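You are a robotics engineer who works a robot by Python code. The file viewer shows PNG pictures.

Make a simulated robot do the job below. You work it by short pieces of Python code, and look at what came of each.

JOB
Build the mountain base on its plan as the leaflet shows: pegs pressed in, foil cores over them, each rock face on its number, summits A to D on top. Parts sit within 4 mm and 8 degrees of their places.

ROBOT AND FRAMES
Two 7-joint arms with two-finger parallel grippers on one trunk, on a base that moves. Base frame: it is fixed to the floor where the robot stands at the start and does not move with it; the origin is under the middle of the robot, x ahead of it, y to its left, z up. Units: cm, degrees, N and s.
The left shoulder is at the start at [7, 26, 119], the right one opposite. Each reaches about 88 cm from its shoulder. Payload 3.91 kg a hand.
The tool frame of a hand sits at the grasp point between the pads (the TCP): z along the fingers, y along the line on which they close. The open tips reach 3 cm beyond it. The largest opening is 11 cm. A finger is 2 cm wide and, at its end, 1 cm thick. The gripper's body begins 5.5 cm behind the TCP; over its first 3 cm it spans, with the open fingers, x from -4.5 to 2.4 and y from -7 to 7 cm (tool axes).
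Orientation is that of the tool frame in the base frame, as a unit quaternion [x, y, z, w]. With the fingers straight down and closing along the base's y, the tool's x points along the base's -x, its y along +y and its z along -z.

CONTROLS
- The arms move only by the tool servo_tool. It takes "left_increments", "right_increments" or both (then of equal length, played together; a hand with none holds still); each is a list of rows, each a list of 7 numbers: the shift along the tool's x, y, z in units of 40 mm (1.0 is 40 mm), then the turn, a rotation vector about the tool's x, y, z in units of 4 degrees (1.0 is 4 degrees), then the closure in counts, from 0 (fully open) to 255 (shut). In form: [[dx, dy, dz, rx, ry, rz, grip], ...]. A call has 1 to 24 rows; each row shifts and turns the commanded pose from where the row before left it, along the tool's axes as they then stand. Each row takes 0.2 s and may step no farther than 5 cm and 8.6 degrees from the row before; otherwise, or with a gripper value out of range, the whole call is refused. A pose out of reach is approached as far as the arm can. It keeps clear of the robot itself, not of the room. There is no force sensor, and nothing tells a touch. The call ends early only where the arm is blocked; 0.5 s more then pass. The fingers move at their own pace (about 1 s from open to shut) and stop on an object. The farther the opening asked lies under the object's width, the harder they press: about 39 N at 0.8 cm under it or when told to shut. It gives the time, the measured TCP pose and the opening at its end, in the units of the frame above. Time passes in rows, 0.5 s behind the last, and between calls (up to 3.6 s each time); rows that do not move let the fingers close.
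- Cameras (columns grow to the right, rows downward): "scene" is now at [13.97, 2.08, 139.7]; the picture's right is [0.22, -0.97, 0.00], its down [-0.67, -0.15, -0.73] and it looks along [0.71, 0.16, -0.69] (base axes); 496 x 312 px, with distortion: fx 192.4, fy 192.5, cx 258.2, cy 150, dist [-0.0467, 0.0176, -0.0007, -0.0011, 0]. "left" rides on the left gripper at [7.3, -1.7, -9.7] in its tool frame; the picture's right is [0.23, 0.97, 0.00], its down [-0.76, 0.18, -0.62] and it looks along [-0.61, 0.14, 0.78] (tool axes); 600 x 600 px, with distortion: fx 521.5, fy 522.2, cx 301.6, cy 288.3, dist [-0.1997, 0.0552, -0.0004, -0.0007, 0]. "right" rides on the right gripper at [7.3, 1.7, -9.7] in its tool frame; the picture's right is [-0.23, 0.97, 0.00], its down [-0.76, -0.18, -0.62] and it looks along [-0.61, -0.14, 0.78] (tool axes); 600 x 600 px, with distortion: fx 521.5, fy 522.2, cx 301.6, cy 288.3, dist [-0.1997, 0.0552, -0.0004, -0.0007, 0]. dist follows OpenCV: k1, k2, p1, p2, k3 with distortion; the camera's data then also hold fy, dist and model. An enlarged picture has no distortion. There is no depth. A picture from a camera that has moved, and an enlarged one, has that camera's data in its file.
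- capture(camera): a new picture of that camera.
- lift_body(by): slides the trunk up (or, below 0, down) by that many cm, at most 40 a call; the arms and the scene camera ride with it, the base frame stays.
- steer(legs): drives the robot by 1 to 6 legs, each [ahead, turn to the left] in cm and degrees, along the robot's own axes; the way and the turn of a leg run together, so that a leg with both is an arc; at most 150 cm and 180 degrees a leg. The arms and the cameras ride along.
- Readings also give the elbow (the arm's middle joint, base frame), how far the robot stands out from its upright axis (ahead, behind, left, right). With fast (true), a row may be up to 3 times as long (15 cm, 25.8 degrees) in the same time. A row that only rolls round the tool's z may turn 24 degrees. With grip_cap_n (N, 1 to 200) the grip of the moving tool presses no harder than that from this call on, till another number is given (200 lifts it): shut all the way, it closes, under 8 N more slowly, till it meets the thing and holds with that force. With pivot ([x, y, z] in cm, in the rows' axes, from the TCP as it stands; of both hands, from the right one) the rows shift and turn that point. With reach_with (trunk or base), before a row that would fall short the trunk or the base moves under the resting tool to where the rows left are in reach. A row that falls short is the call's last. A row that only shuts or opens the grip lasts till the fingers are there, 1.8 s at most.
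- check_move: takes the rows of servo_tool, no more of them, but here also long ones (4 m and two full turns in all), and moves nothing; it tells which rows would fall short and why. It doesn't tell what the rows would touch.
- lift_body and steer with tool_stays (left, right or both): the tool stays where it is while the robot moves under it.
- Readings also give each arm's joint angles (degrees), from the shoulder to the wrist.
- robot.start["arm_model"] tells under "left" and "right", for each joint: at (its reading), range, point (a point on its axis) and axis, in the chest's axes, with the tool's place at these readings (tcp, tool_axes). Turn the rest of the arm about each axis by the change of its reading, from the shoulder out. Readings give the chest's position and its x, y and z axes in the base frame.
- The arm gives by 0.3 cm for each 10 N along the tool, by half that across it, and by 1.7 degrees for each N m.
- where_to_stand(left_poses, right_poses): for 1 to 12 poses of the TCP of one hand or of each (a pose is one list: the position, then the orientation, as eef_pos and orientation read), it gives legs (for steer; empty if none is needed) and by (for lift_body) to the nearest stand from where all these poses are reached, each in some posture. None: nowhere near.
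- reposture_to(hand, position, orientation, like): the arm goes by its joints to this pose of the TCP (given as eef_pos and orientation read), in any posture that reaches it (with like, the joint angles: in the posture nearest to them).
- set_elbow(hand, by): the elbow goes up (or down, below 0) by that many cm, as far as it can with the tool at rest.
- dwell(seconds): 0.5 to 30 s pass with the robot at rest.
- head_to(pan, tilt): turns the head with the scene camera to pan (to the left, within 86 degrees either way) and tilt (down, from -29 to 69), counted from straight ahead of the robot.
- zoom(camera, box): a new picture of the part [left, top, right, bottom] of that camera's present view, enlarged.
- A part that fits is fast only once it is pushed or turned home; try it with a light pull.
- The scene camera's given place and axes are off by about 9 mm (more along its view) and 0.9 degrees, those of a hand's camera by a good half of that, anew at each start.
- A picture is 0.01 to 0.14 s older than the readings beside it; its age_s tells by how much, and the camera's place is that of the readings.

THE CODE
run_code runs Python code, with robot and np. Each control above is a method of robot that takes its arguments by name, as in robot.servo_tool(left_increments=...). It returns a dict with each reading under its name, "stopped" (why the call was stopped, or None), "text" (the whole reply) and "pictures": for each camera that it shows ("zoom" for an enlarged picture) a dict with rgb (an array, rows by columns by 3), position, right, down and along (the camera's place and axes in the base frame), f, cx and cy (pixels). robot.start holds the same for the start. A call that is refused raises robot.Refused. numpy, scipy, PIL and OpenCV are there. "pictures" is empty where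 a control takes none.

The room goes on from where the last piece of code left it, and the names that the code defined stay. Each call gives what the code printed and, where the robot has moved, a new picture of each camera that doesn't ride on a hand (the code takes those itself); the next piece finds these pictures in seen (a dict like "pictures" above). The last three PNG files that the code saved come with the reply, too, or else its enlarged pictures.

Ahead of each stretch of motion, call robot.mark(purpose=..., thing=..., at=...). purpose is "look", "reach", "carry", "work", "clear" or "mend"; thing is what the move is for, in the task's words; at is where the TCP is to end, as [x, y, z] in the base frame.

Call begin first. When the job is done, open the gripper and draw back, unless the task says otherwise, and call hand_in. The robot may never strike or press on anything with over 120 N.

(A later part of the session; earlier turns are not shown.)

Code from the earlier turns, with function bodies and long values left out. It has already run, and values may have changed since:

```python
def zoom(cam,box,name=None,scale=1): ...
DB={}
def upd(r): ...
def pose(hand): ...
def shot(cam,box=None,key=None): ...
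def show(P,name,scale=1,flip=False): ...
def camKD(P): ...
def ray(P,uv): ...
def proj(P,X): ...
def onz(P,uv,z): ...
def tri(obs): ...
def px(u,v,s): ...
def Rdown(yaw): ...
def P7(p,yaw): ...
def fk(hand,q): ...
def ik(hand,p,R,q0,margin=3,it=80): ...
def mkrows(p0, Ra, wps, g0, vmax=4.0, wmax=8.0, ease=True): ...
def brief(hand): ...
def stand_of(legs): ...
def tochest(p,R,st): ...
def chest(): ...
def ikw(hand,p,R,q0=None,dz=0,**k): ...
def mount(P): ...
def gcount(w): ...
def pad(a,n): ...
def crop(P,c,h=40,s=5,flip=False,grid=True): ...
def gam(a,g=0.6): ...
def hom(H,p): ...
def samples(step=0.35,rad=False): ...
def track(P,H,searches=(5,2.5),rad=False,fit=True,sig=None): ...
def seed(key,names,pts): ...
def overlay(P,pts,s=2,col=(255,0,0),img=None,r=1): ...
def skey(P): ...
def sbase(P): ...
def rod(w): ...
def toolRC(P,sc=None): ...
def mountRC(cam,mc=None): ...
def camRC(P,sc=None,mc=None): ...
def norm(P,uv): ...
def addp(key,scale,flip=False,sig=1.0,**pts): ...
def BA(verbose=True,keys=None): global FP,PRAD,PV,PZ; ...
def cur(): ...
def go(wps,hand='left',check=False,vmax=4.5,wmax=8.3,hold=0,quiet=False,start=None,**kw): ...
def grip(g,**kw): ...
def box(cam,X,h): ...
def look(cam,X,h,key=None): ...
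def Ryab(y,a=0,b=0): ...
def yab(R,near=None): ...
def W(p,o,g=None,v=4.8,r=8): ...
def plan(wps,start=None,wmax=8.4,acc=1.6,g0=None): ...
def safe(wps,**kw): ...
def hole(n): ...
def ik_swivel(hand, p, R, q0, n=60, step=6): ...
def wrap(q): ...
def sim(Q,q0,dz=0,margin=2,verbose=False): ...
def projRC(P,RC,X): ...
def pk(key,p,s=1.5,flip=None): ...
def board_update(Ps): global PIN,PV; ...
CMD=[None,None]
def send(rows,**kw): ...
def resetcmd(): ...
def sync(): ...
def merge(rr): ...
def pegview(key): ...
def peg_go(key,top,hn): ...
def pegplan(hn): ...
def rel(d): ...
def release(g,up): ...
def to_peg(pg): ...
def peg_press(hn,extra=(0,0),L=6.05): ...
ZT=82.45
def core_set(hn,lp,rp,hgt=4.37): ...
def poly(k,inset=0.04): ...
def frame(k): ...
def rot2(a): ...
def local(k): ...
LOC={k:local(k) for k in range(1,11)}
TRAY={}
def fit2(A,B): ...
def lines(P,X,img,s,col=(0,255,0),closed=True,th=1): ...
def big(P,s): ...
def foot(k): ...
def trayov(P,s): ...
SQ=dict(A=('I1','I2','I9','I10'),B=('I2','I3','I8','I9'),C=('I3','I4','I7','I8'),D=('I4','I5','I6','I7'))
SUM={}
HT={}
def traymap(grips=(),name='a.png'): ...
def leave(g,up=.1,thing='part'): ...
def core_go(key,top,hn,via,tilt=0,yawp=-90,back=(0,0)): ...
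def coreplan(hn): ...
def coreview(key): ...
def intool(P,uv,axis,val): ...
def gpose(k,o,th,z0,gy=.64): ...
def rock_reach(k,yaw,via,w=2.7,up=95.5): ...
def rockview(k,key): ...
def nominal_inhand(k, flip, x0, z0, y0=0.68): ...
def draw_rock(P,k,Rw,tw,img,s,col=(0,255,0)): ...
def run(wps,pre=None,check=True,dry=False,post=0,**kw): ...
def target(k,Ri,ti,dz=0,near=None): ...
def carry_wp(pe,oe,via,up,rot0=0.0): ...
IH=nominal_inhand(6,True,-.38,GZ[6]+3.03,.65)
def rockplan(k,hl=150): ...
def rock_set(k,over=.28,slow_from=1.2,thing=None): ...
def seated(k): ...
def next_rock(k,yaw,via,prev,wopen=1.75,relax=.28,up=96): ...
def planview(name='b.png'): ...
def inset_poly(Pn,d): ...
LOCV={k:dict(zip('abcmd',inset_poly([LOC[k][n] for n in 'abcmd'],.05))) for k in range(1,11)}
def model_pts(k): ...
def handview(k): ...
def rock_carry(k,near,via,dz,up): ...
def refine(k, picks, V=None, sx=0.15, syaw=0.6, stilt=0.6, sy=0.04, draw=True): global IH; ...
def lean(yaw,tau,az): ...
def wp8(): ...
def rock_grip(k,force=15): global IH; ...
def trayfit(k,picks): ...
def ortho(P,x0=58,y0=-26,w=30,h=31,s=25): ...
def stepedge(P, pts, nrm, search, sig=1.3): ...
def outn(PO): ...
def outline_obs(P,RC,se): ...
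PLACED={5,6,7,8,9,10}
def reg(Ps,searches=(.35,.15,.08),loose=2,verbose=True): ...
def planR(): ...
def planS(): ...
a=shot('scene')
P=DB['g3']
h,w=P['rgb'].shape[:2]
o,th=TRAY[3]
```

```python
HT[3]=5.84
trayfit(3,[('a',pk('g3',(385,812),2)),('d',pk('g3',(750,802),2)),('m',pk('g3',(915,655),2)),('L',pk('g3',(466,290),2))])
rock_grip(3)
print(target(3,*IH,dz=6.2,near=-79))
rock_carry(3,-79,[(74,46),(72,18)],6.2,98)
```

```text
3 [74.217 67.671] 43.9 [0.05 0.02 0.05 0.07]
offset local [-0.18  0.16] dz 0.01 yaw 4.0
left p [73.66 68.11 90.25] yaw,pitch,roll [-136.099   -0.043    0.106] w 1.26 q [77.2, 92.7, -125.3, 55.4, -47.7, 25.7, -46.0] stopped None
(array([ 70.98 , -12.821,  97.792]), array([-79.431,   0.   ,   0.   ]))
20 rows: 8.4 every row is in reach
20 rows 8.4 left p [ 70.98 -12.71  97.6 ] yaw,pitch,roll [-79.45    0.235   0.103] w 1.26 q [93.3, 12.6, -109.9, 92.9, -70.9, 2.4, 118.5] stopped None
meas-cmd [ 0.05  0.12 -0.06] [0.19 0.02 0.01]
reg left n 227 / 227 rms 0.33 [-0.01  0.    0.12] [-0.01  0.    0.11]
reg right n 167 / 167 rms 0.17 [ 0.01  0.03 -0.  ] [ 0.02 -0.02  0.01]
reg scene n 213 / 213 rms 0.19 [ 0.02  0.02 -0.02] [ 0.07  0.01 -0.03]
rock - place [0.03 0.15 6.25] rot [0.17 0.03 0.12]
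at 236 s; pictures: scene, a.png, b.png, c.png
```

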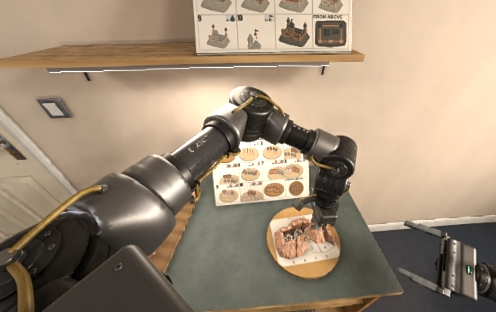

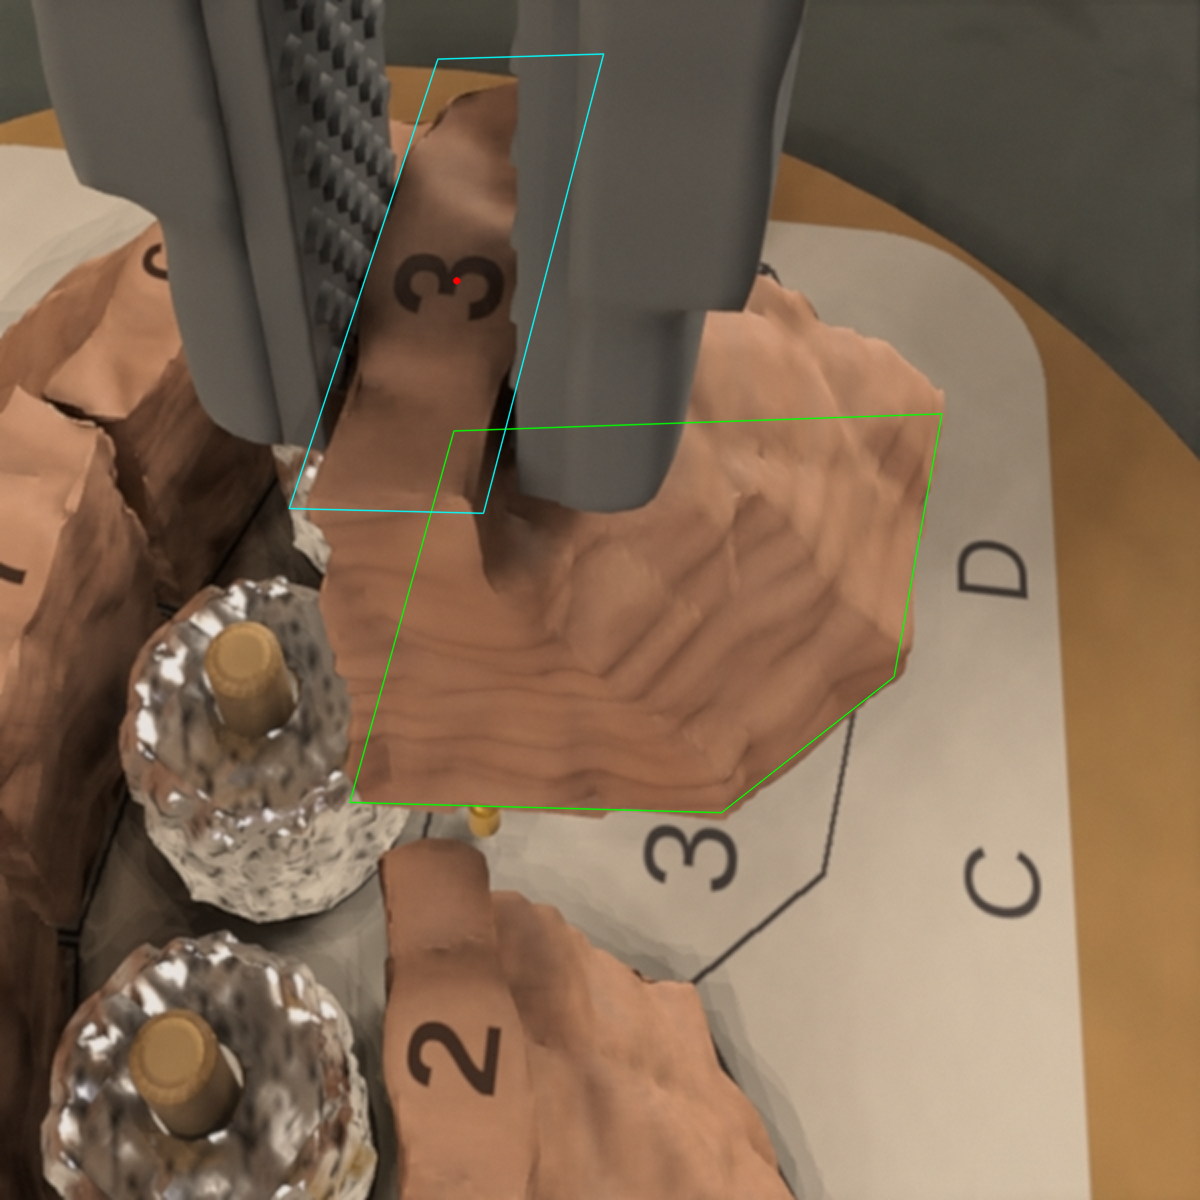

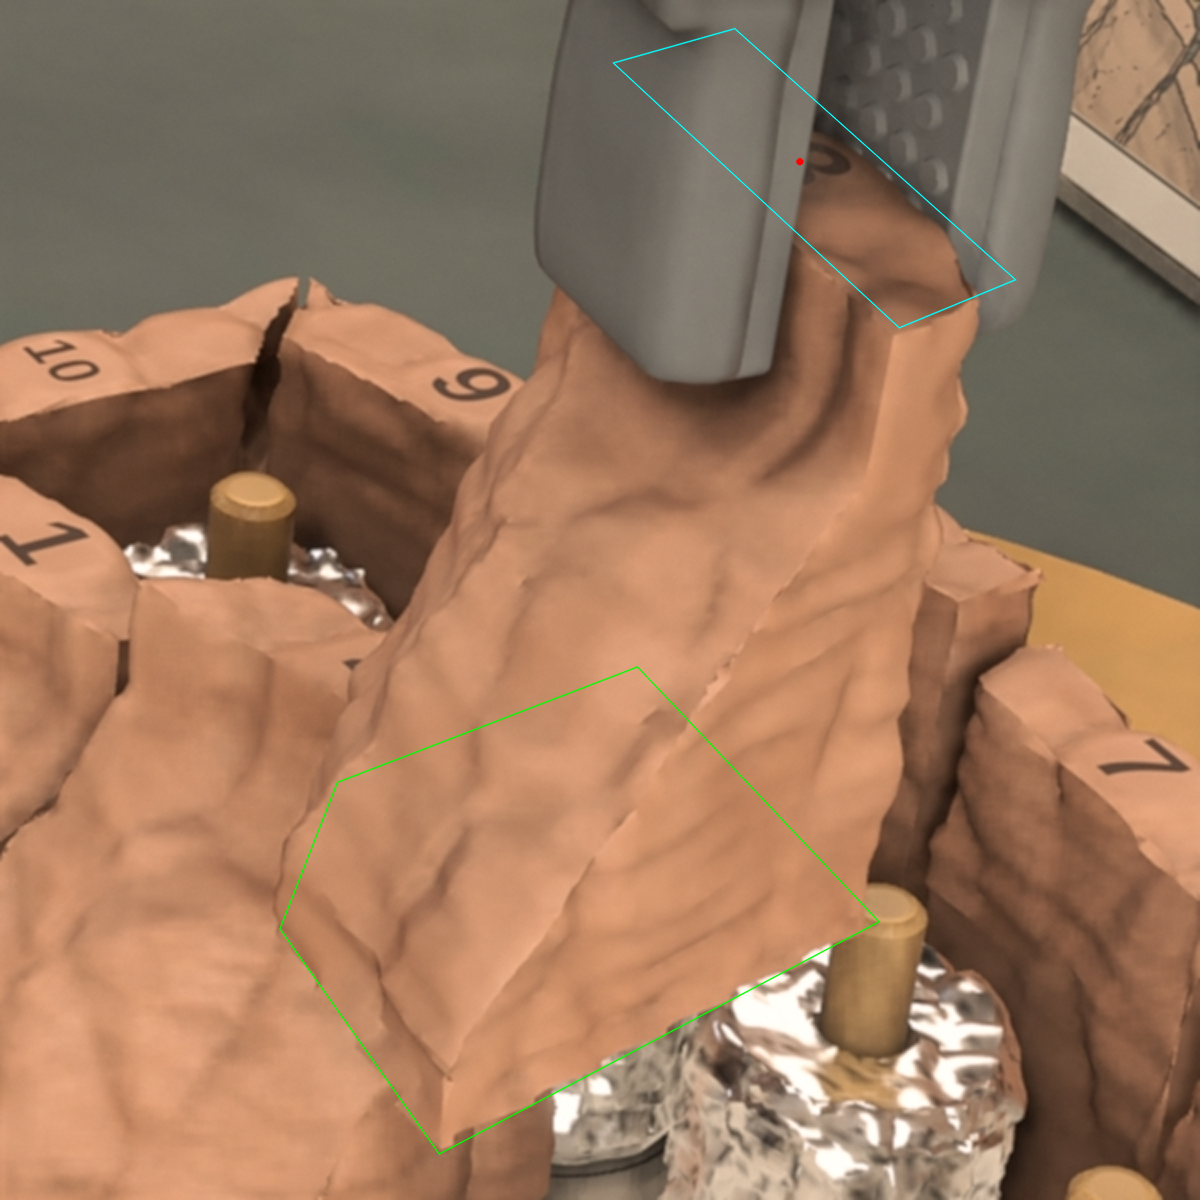

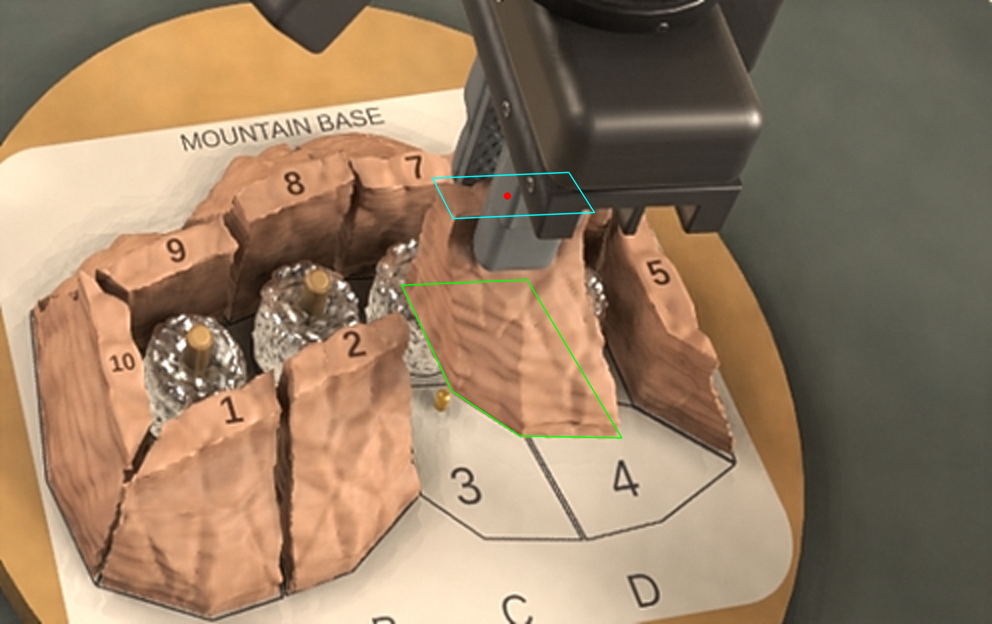

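```python
refine(3,[('a',pk('pl',(352,806),2)),('d',pk('pl',(727,817),2)),('m',pk('pl',(902,680),2)),('c',pk('pr',(440,1150),2)),('m',pk('pr',(278,924),2)),('bc',pk('pr',(830,945),2)),('c',pk('ps',(620,436),2)),('m',pk('ps',(524,435),2))],stilt=1.0)
rock_set(3);PLACED.add(3)
```

```text
refine rot [0.35 0.01 0.28] shift [ 0.02 -0.    0.02] res [ 0.01 -0.01 -0.02 -0.03 -0.05 -0.02 -0.02  0.   -0.01  0.01  0.01  0.06  0.   -0.09  0.07]
corr [-0.05 -0.14 -6.27] [-0.1  -0.37 -0.4 ]
7 rows 8.4 left p [ 71.05 -12.96  91.51] yaw,pitch,roll [-79.935  -0.292   0.544] w 1.26 q [87.0, 10.9, -113.5, 87.5, -65.7, -2.6, 114.6] stopped None
reg left n 218 / 218 rms 0.25 [-0.   -0.02  0.08] [0.01 0.03 0.01]
rock - place [ 0.06 -0.09 -0.  ] rot [-0.32 -0.24 -0.15] lag [0.07 0.06 0.35]
reg right n 153 / 153 rms 0.19 [-0.03  0.05  0.02] [ 0.02 -0.    0.01]
at 238 s; pictures: scene, a.png, b.png
```

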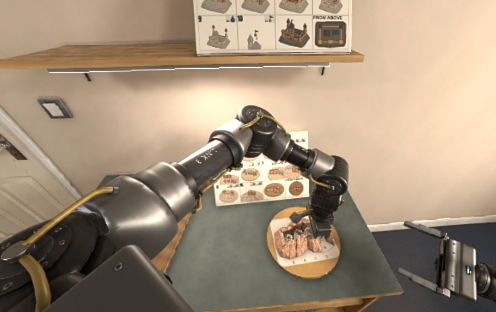

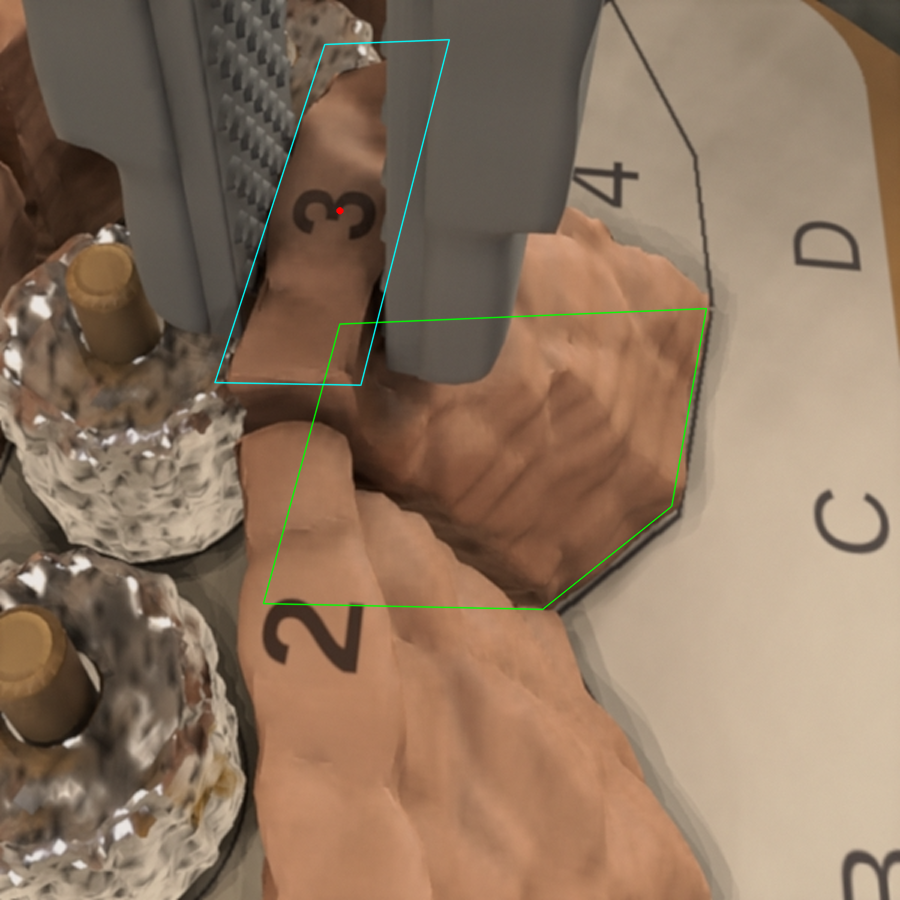

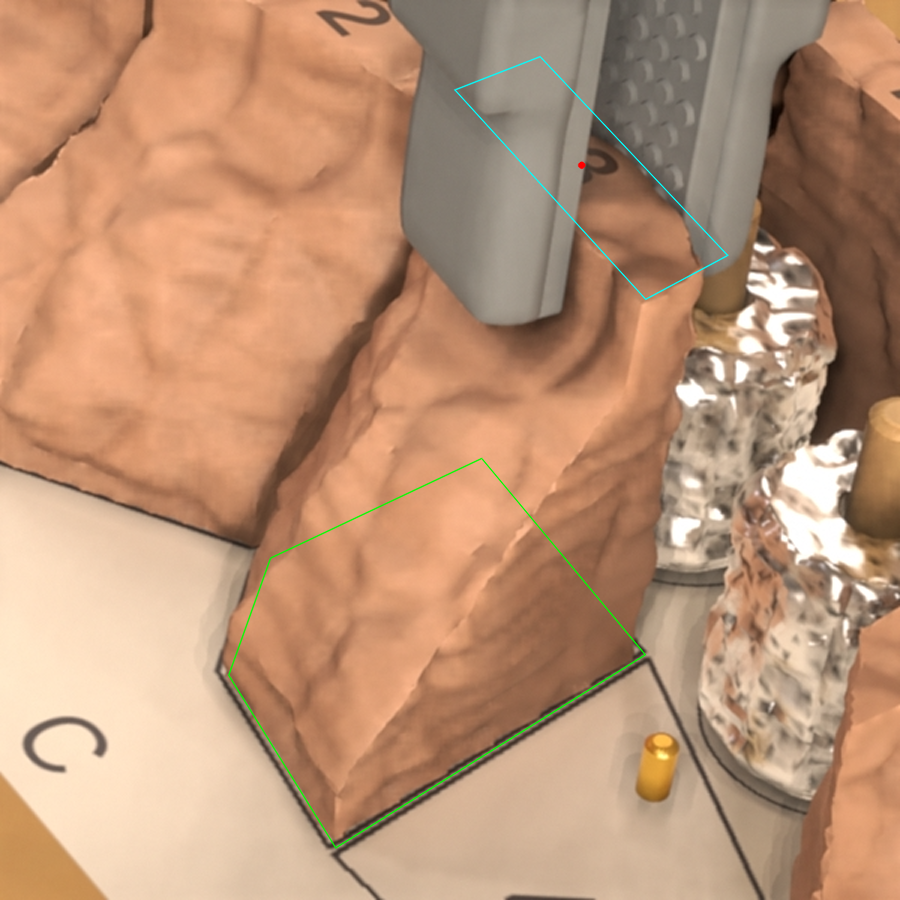

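```python
next_rock(4,TRAY[4][1]-180,[(73,20,96)],'rock face 3',relax=.35)
```

```text
17 rows: 8.4 every row is in reach
18 rows 8.4 left p [78.75 47.88 89.18] yaw,pitch,roll [-86.273  -0.24   -0.089] w 2.65 q [88.0, 87.0, -122.8, 85.8, -55.3, 2.5, 31.0] stopped None
meas-cmd [0.05 0.02 0.03] [-0.27  0.14 -0.08]
reg right n 96 / 96 rms 0.09 [0.   0.01 0.01] [0.01 0.   0.01]
at 243 s; pictures: scene, a.png, b.png
```

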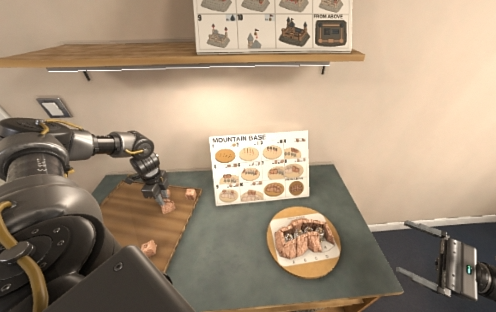

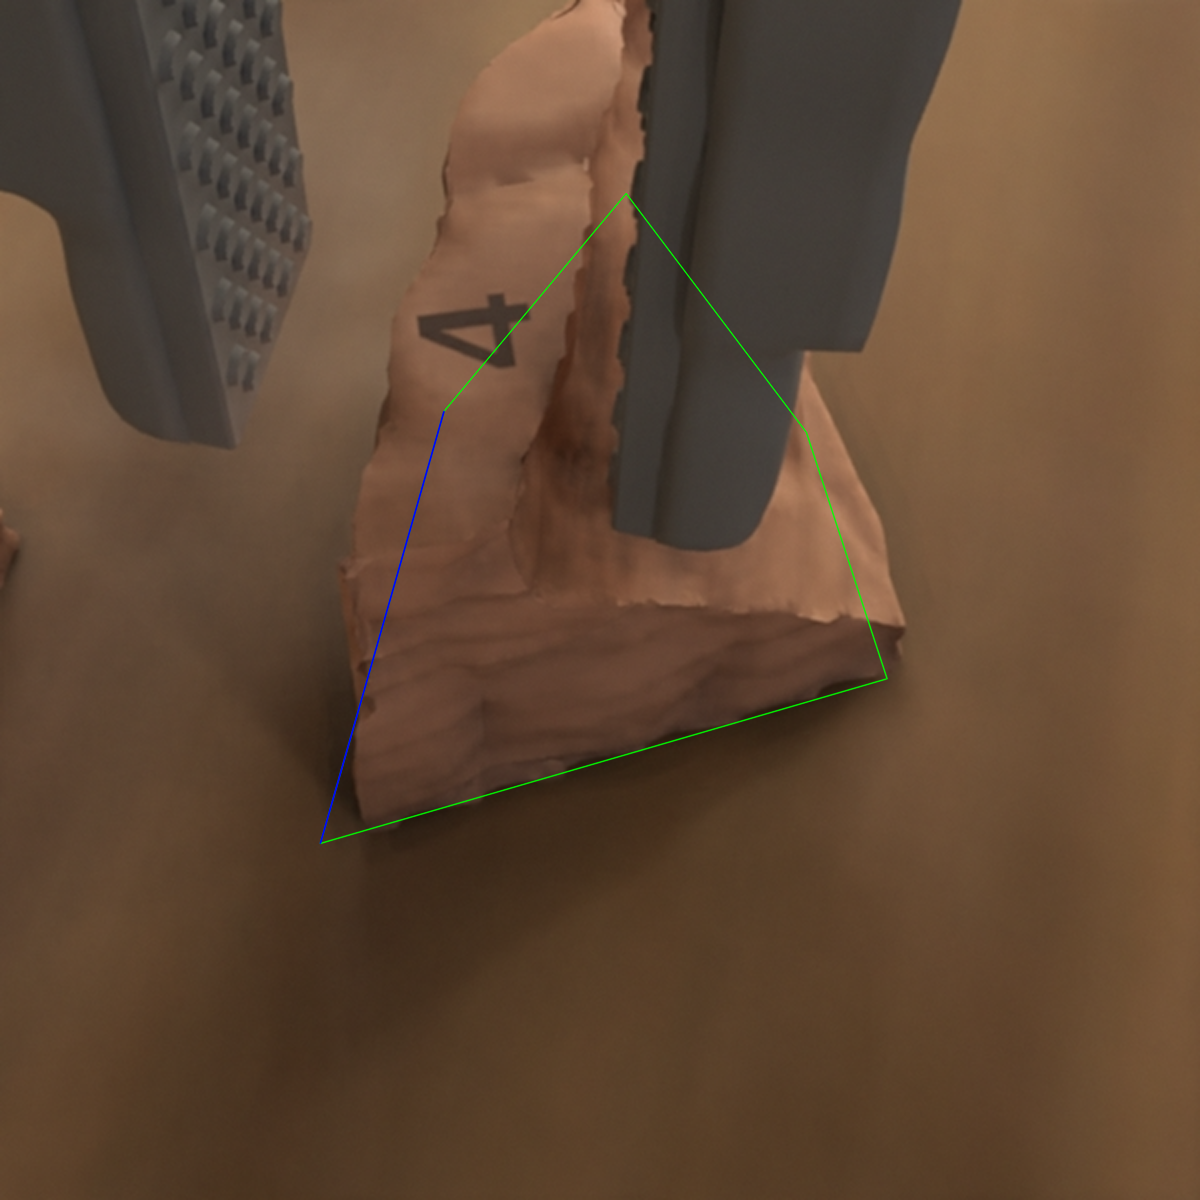

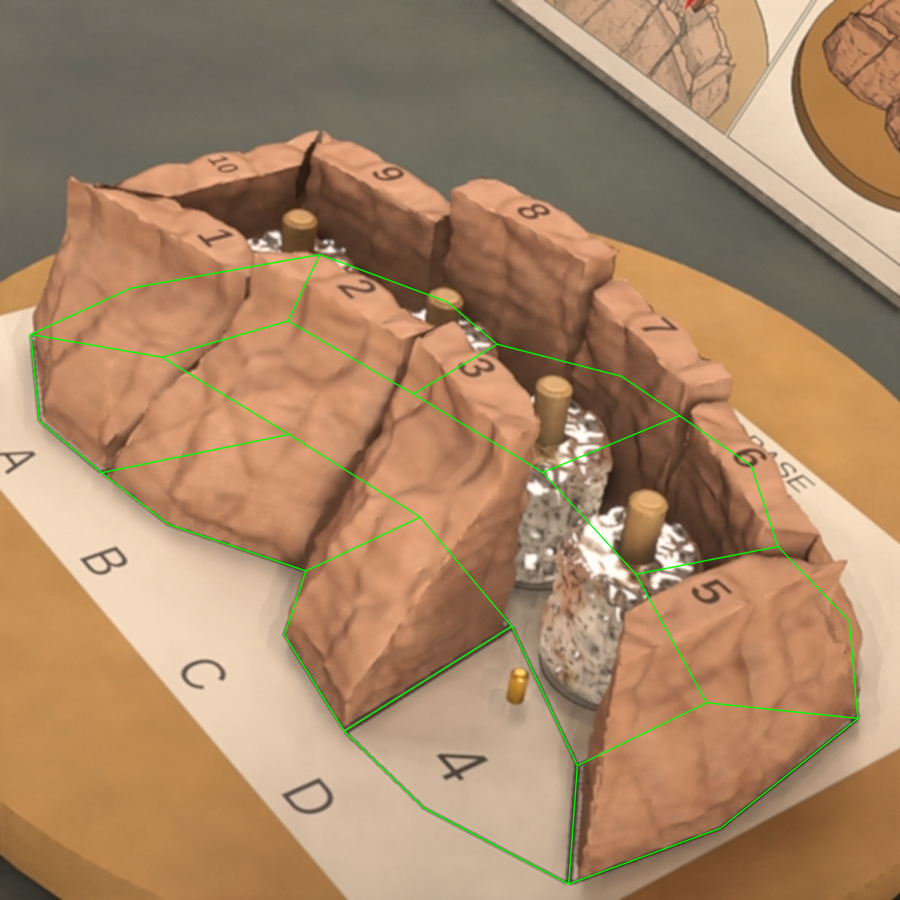

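```python
for n in 'CD':
    try: look('left',np.array(SUM[n])-[0,0,1.5] if not isinstance(SUM[n],tuple) else SUM[n],110,'g4'+n)
    except Exception as e: print(n,e)
for n in 'BC':
    try: look('scene',np.array(SUM[n])-[0,0,1.8],26,'s4'+n)
    except Exception as e: print(n,e)
trayfit(4,[('a',pk('g4',(365,826),2)),('d',pk('g4',(897,668),2)),('L',pk('g4',(475,330),2))])
rock_grip(4)
print(target(4,*IH,dz=6.5,near=-93))
rock_carry(4,-93,[(72,16)],6.5,97.2)
```

```text
4 [79.125 48.046] 94.3 [0.07 0.06 0.02]
offset local [-0.1   0.26] dz -0.03 yaw 0.6
left p [78.36 47.63 89.18] yaw,pitch,roll [-85.38   -0.246   0.071] w 1.23 q [87.8, 87.3, -122.6, 86.6, -55.2, 2.0, 32.2] stopped None
(array([ 71.219, -17.116,  96.992]), array([-93.423,  -0.   ,  -0.   ]))
17 rows: 8.4 every row is in reach
17 rows 8.4 left p [ 71.15 -17.04  96.94] yaw,pitch,roll [-93.      0.158  -0.166] w 1.23 q [93.6, 5.4, -113.1, 82.7, -68.0, 6.5, 102.5] stopped None
meas-cmd [-0.03  0.04 -0.02] [0.11 0.21 0.41]
reg left n 165 / 165 rms 0.23 [ 0.06  0.02 -0.07] [ 0.11 -0.02  0.09]
reg right n 149 / 149 rms 0.17 [ 0.04  0.05 -0.01] [ 0.01  0.01 -0.01]
reg scene n 206 / 206 rms 0.1 [ 0.01  0.02 -0.01] [ 0.07  0.01 -0.02]
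rock - place [0.06 0.04 6.57] rot [0.16 0.22 0.34]
at 249 s; pictures: scene, a.png, b.png, c.png
```

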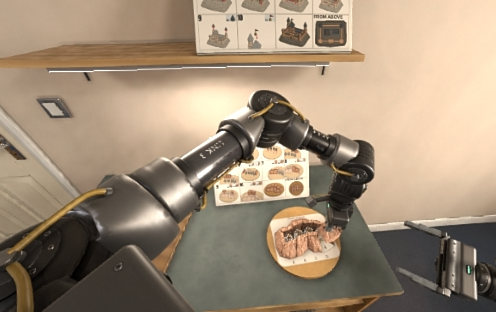

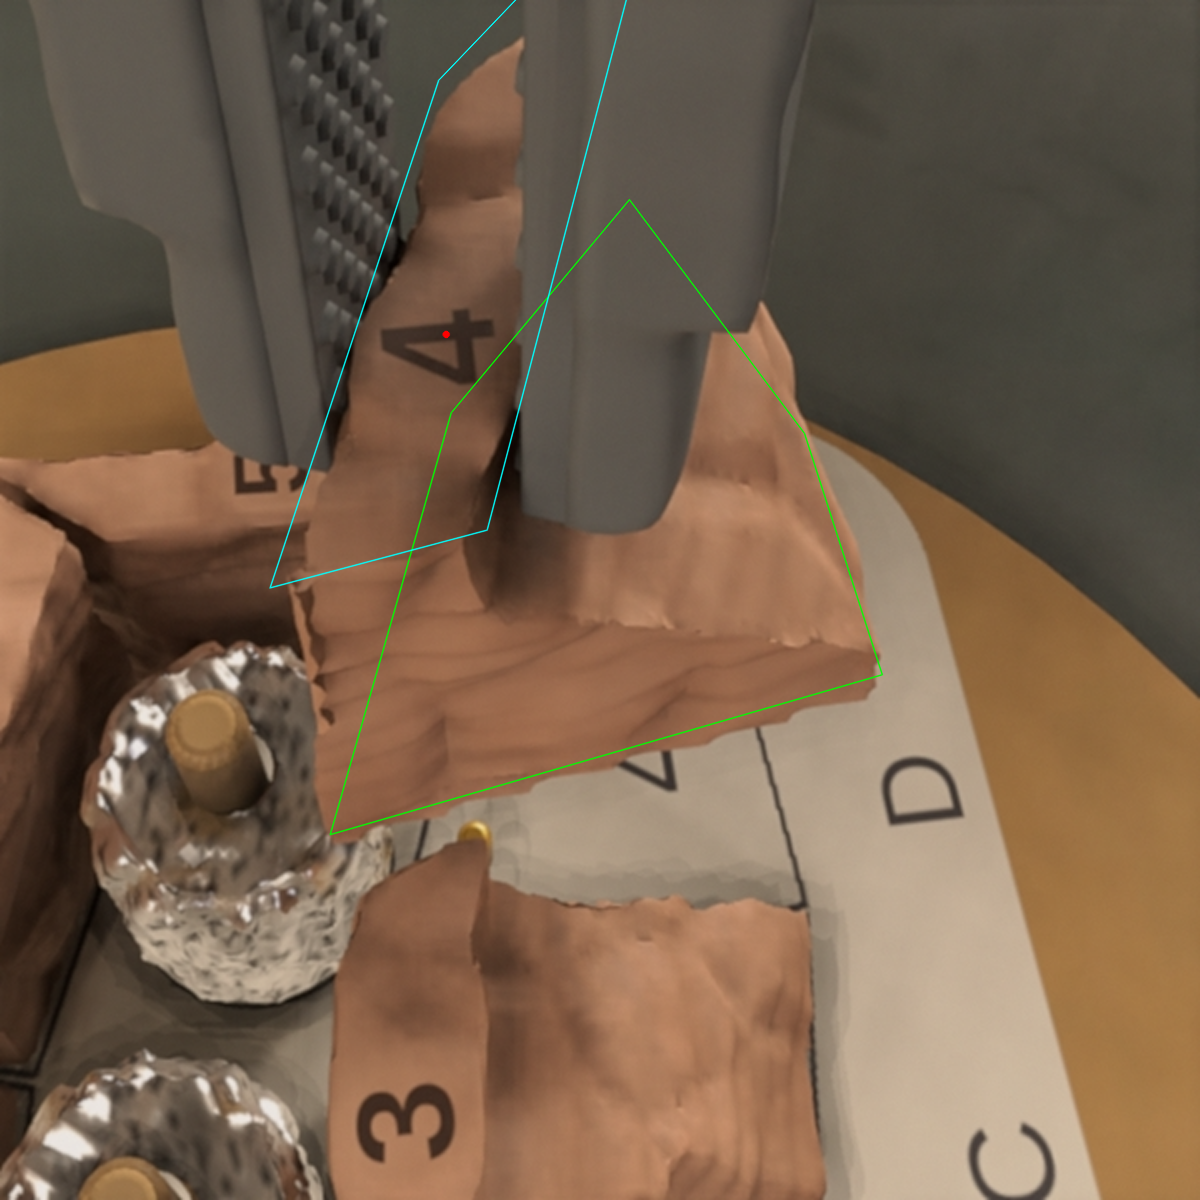

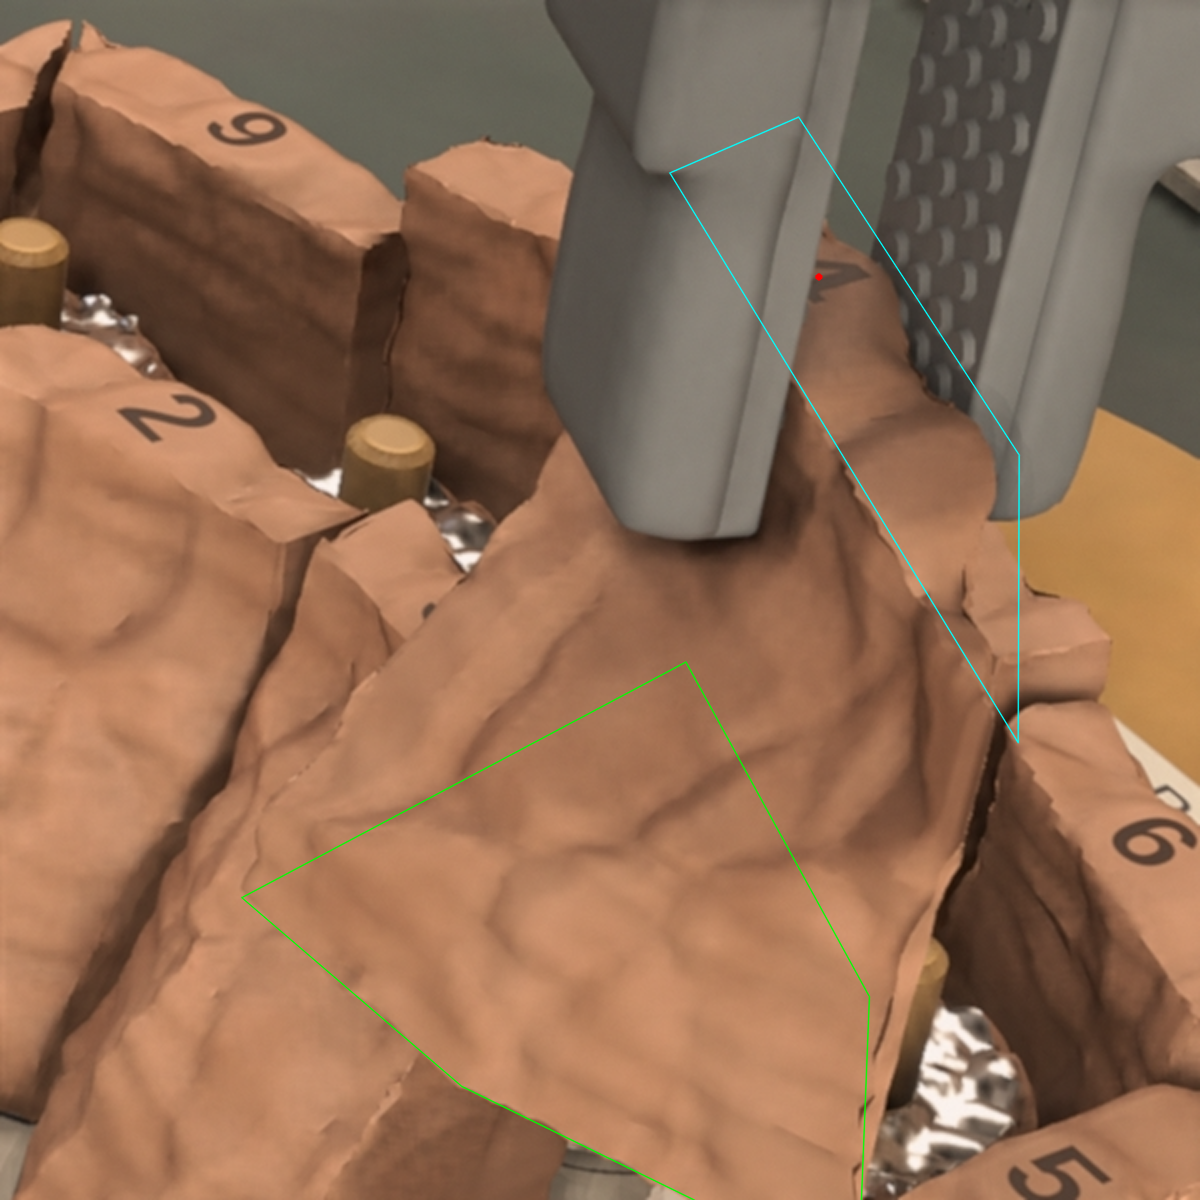

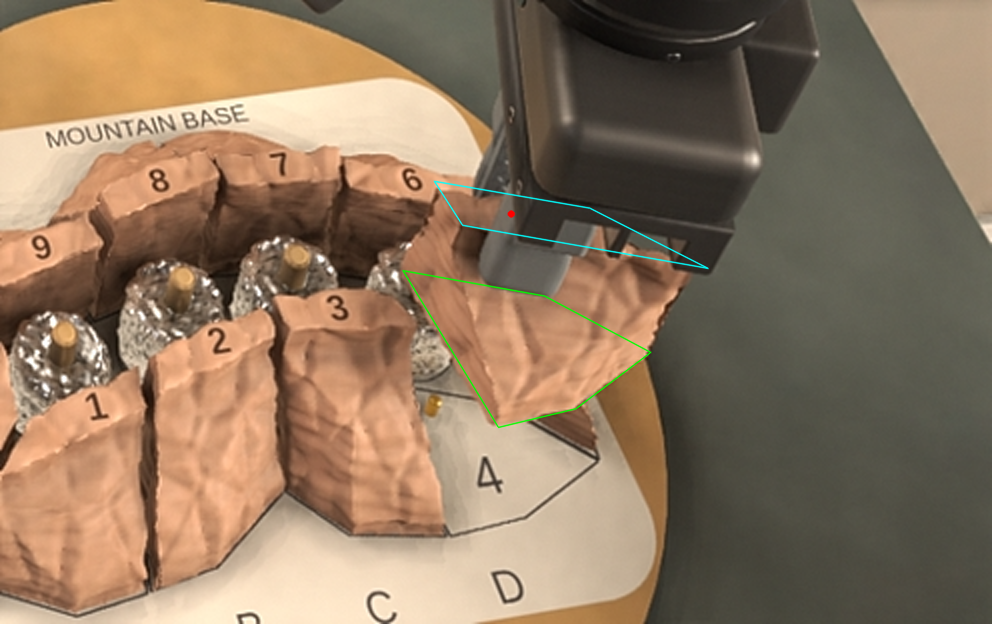

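```python
p,R=cur();Rw,tw=R*IH[0],p+R.apply(IH[1])
b=look('right',Rw.apply([-1,2.5,0.5])+tw,62,'pr');s=look('scene',Rw.apply([-1,2.5,0.5])+tw,16,'ps')
show(b,'b.png',2);show(s,'c.png',2)
for P in (b,s): print({n:(proj(P,(Rw.apply(np.r_[q,0])+tw)[None])[0]*2).round() for n,q in LOCV[4].items()})
```

```text
{'a': array([768., 390.]), 'b': array([953., 726.]), 'c': array([ 941., 1011.]), 'm': array([543., 816.]), 'd': array([322., 627.])}
{'a': array([306., 164.]), 'b': array([535., 205.]), 'c': array([707., 297.]), 'm': array([586., 388.]), 'd': array([460., 418.])}
at 249 s; pictures: b.png, c.png
```

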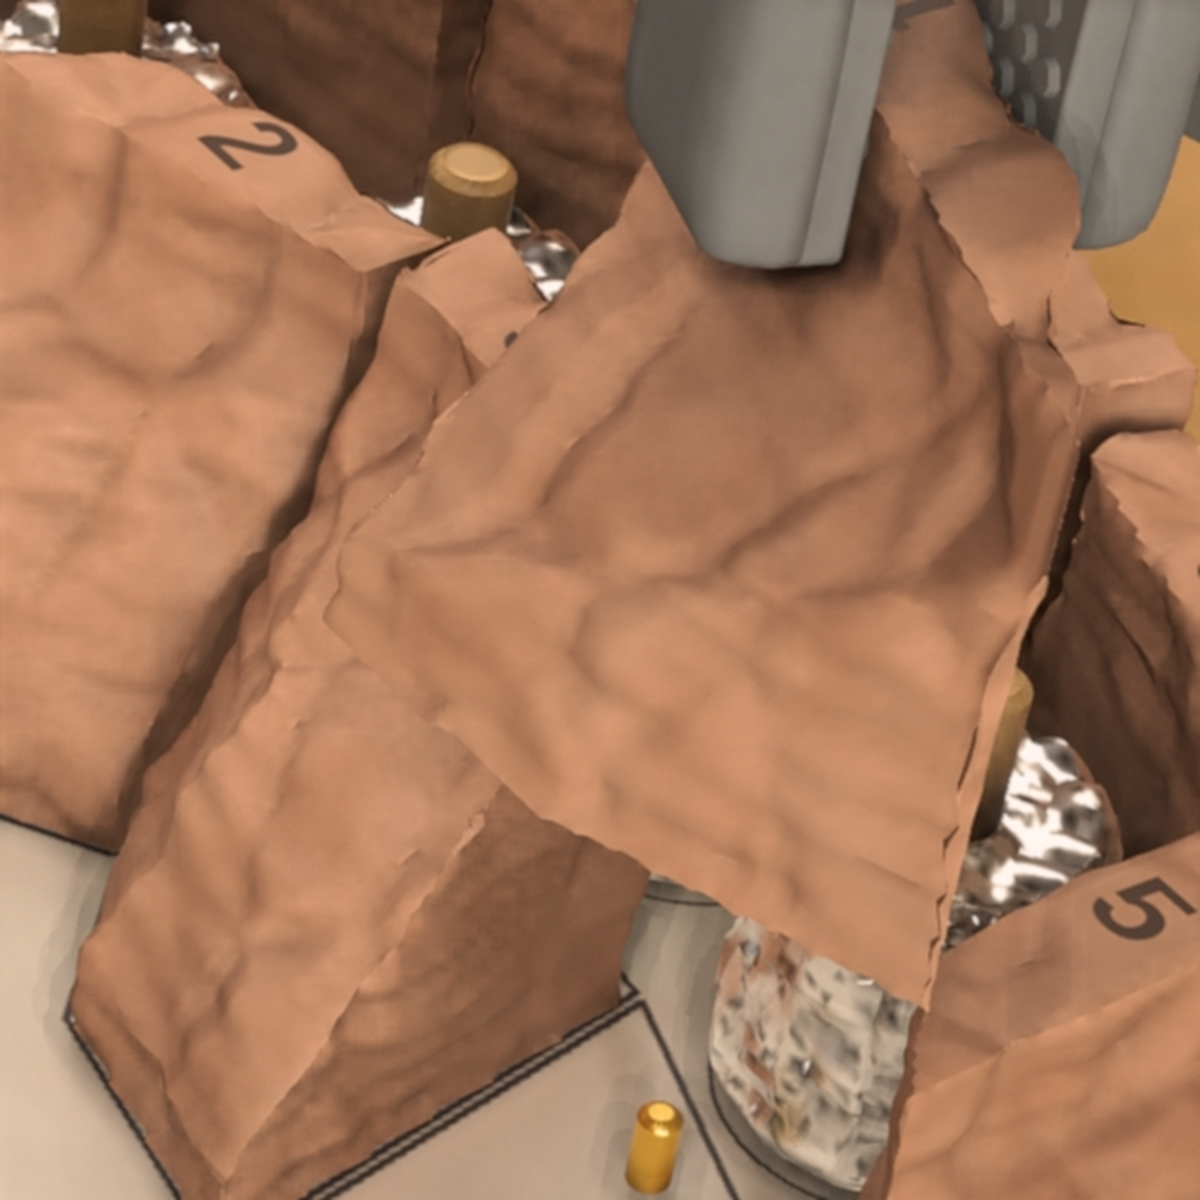

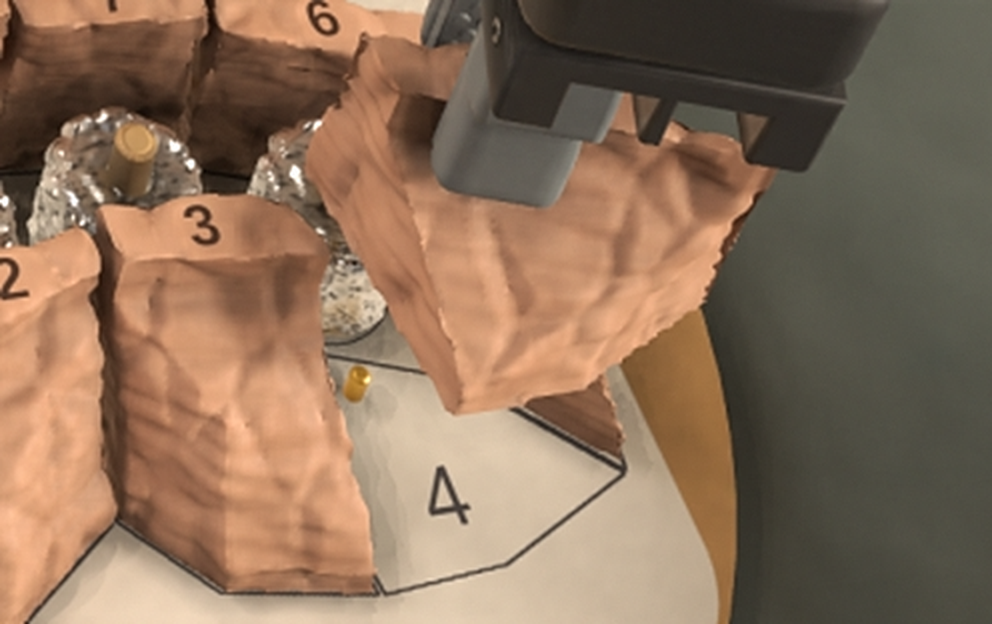

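```python
refine(4,[('a',pk('pl',(332,842),2)),('d',pk('pl',(872,695),2)),('ad',pk('pl',(600,765),2)),('d',pk('pr',(324,620),2)),('m',pk('pr',(540,816),2)),('c',pk('pr',(928,1008),2)),('a',pk('ps',(305,165),2)),('d',pk('ps',(456,414),2)),('m',pk('ps',(586,388),2)),('c',pk('ps',(702,305),2))],stilt=1.0)
def rock_set2(k,over=.28,slow_from=1.3,out=.3):
    p,R=cur();pe,oe=target(k,*IH);Rt=Ryab(*oe);dR=Rt*R.inv();oc=yab(dR*CMD[1]);d=pe-p
    L=LOC[k];u=(L['d']-L['a'])/np.linalg.norm(L['d']-L['a'])+(L['c']-L['b'])/np.linalg.norm(L['c']-L['b']);u=np.r_[rot2(frame(k)[1])@u/np.linalg.norm(u),0]*out
    print('corr',d.round(2),dR.as_rotvec(degrees=True).round(2),u.round(2))
    robot.mark(purpose='carry',thing='rock face %s'%k,at=pe.tolist())
    run([W(rel(np.r_[d[:2],-.5]+u),oc,v=1,r=.2),W(rel(d+u+[0,0,slow_from+1.2]),oc,v=1.4,r=.4),W(rel(d+[0,0,slow_from]),oc,v=.7,r=.2),W(rel(d-[0,0,over]),oc,v=.55)])
    return seated(k)
rock_set2(4);PLACED.add(4)
```

```text
refine rot [ 0.04 -0.27 -0.44] shift [ 0.04 -0.   -0.03] res [-0.05 -0.02  0.03 -0.11 -0.01 -0.03  0.02 -0.02 -0.01  0.04  0.01 -0.04 -0.    0.02  0.07 -0.05  0.07 -0.02 -0.09]
corr [-0.09 -0.04 -6.55] [-0.43 -0.24  0.11] [-0.21 -0.21  0.  ]
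8 rows 8.4 left p [ 71.24 -17.16  90.46] yaw,pitch,roll [-93.08   -0.311   0.495] w 1.23 q [87.7, 3.2, -118.2, 77.4, -61.6, 3.1, 100.3] stopped None
reg left n 103 / 103 rms 0.2 [-0.02  0.01 -0.06] [-0.07 -0.05 -0.01]
rock - place [ 0.03 -0.09 -0.03] rot [-0.09 -0.41 -0.09] lag [ 0.04 -0.09  0.34]
reg right n 112 / 112 rms 0.18 [0.   0.07 0.03] [-0.01  0.03 -0.02]
at 251 s; pictures: scene, a.png, b.png
```

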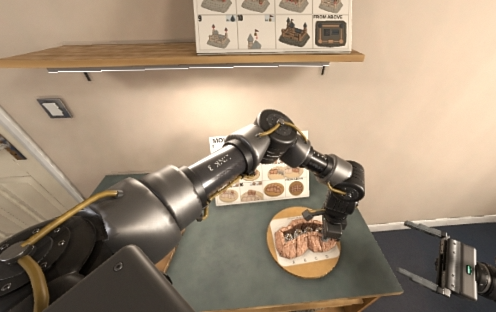

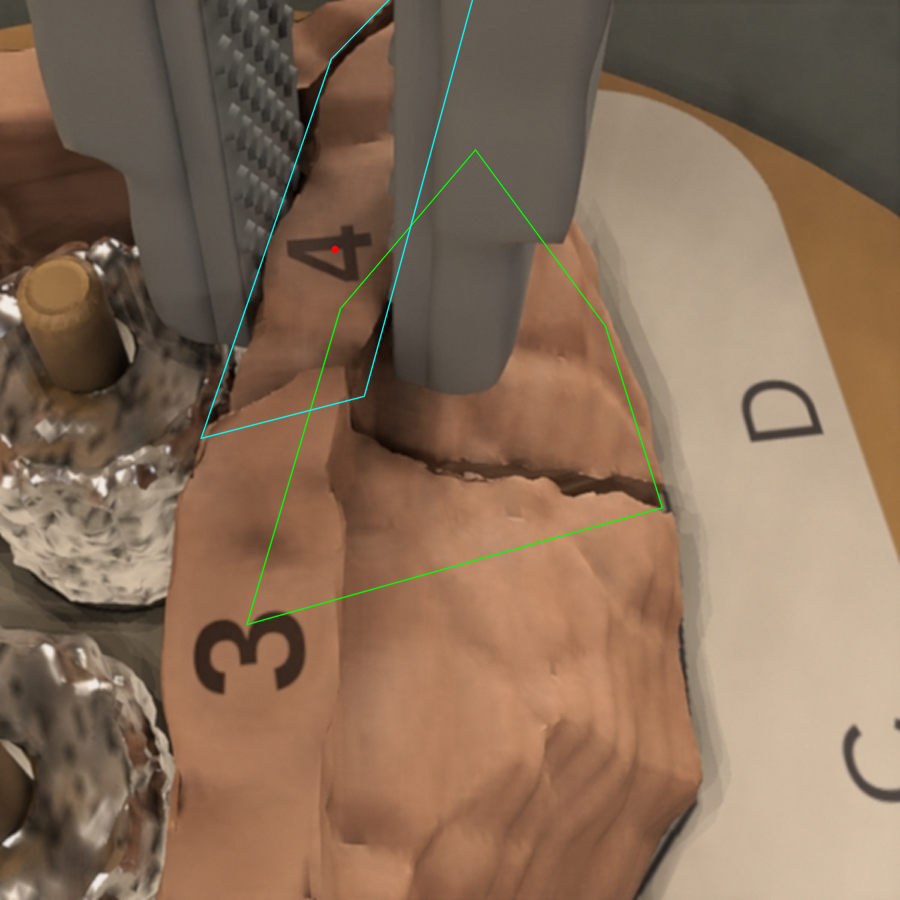

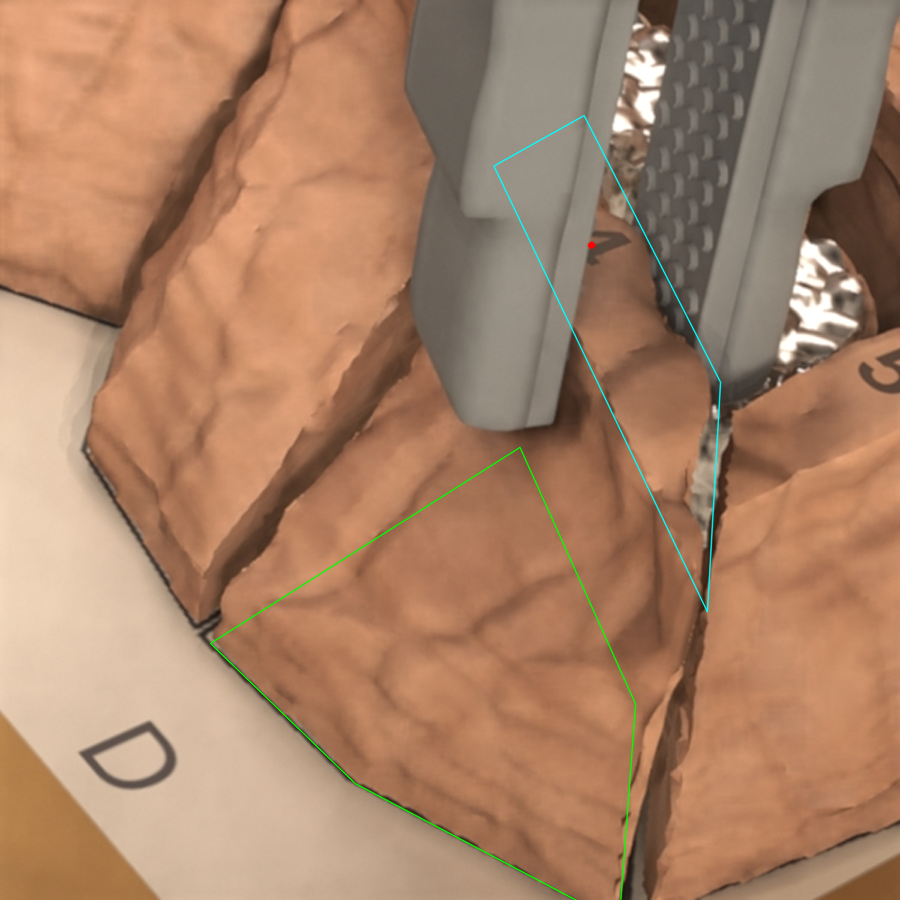

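```python
print(SUM);print(SQ)
def crop(P,X,rad=3.6,out=400):
    X=np.array(X,float)
    C=ray(P,(10,10))[0];d=X-C;d/=np.linalg.norm(d);u=np.cross(d,[0,0,1]);u/=np.linalg.norm(u)
    c=proj(P,X[None])[0];r=np.linalg.norm(proj(P,(X+u*rad)[None])[0]-c)
    h,w=P['rgb'].shape[:2]
    return c,r,(0<c[0]<w and 0<c[1]<h)
for n in 'ABCD':
    X=np.array(SUM[n],float).copy();X[2]=ZT+1.7;L=[]
    for k,P in DB.items():
        try:
            c,r,ok=crop(P,X)
            if ok and r>25 and (X-P['position'])@P['along']>0: L.append((k,int(r)))
        except Exception as e: pass
    print(n,L)
show(DB['lf'],'a.png',2);show(DB['lf2'],'b.png',2)
```

```text
{'A': array([55.525, 52.89 , 85.421]), 'B': array([59.443, 43.836, 86.913]), 'C': array([85.089, 39.027, 86.515]), 'D': array([84.342, 51.211, 85.248])}
{'A': ('I1', 'I2', 'I9', 'I10'), 'B': ('I2', 'I3', 'I8', 'I9'), 'C': ('I3', 'I4', 'I7', 'I8'), 'D': ('I4', 'I5', 'I6', 'I7')}
A [('l0', 41), ('l0z', 53), ('l0_1', 160), ('l0_4', 161), ('s0z', 30), ('s0a', 52), ('s0b', 53), ('s1t', 32), ('s1a', 54), ('s1b', 54), ('s2t', 56), ('l2', 58), ('r2t1', 86), ('s3c', 83), ('l2z', 101), ('l2f', 119), ('l3', 83), ('l4', 73), ('l5', 73), ('l9zf', 90), ('l10z', 257), ('l10zf', 96), ('l12zf', 102), ('l17zf', 65), ('r17_0', 116), ('s17c', 79), ('g7f', 80), ('h7f', 77), ('g10f', 71), ('g5f', 75), ('g1f', 66), ('g2f', 102), ('g3f', 57), ('s4B', 79)]
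B [('l0', 40), ('l0z', 52), ('l0_0', 159), ('l0_3', 160), ('s0z', 28), ('s0b', 50), ('s0c', 50), ('s0d', 51), ('s1t', 32), ('s1b', 53), ('s2t', 50), ('l2', 49), ('r2t1', 89), ('s3c', 74), ('l2z', 89), ('l3', 65), ('l4', 59), ('l5', 59), ('l9zf', 70), ('l10zf', 76), ('l12zf', 82), ('l15zf', 78), ('r17_0', 120), ('s17c', 72), ('g7f', 65), ('h7f', 63), ('g8f', 83), ('g10f', 92), ('g5f', 59), ('g1f', 60), ('g2f', 83), ('g3f', 51), ('s4B', 72)]
C [('l0', 30), ('l0z', 40), ('s0d', 39), ('s1t', 28), ('l1', 46), ('s2t', 33), ('l1t', 141), ('l2', 34), ('r2t2', 83), ('s3b', 48), ('l4', 38), ('l5', 38), ('l12zf', 45), ('l14zf', 115), ('r17_2', 116), ('s17b', 49), ('h6f', 42), ('g8f', 45), ('g4f', 81), ('g4C', 207), ('s4C', 50)]
D [('l0', 29), ('l0z', 38), ('s0c', 39), ('s0d', 40), ('s1t', 28), ('s2t', 34), ('l2', 37), ('r2t2', 76), ('s3b', 50), ('l3', 45), ('l4', 42), ('l5', 42), ('l9zf', 46), ('l10zf', 48), ('l12zf', 49), ('l17zf', 46), ('r17_2', 107), ('s17a', 50), ('s17b', 51), ('g6f', 53), ('h6f', 51), ('g9f', 76), ('g1f', 106), ('g4f', 114), ('g4D', 292), ('s4C', 51)]
at 251 s; pictures: a.png, b.png
```

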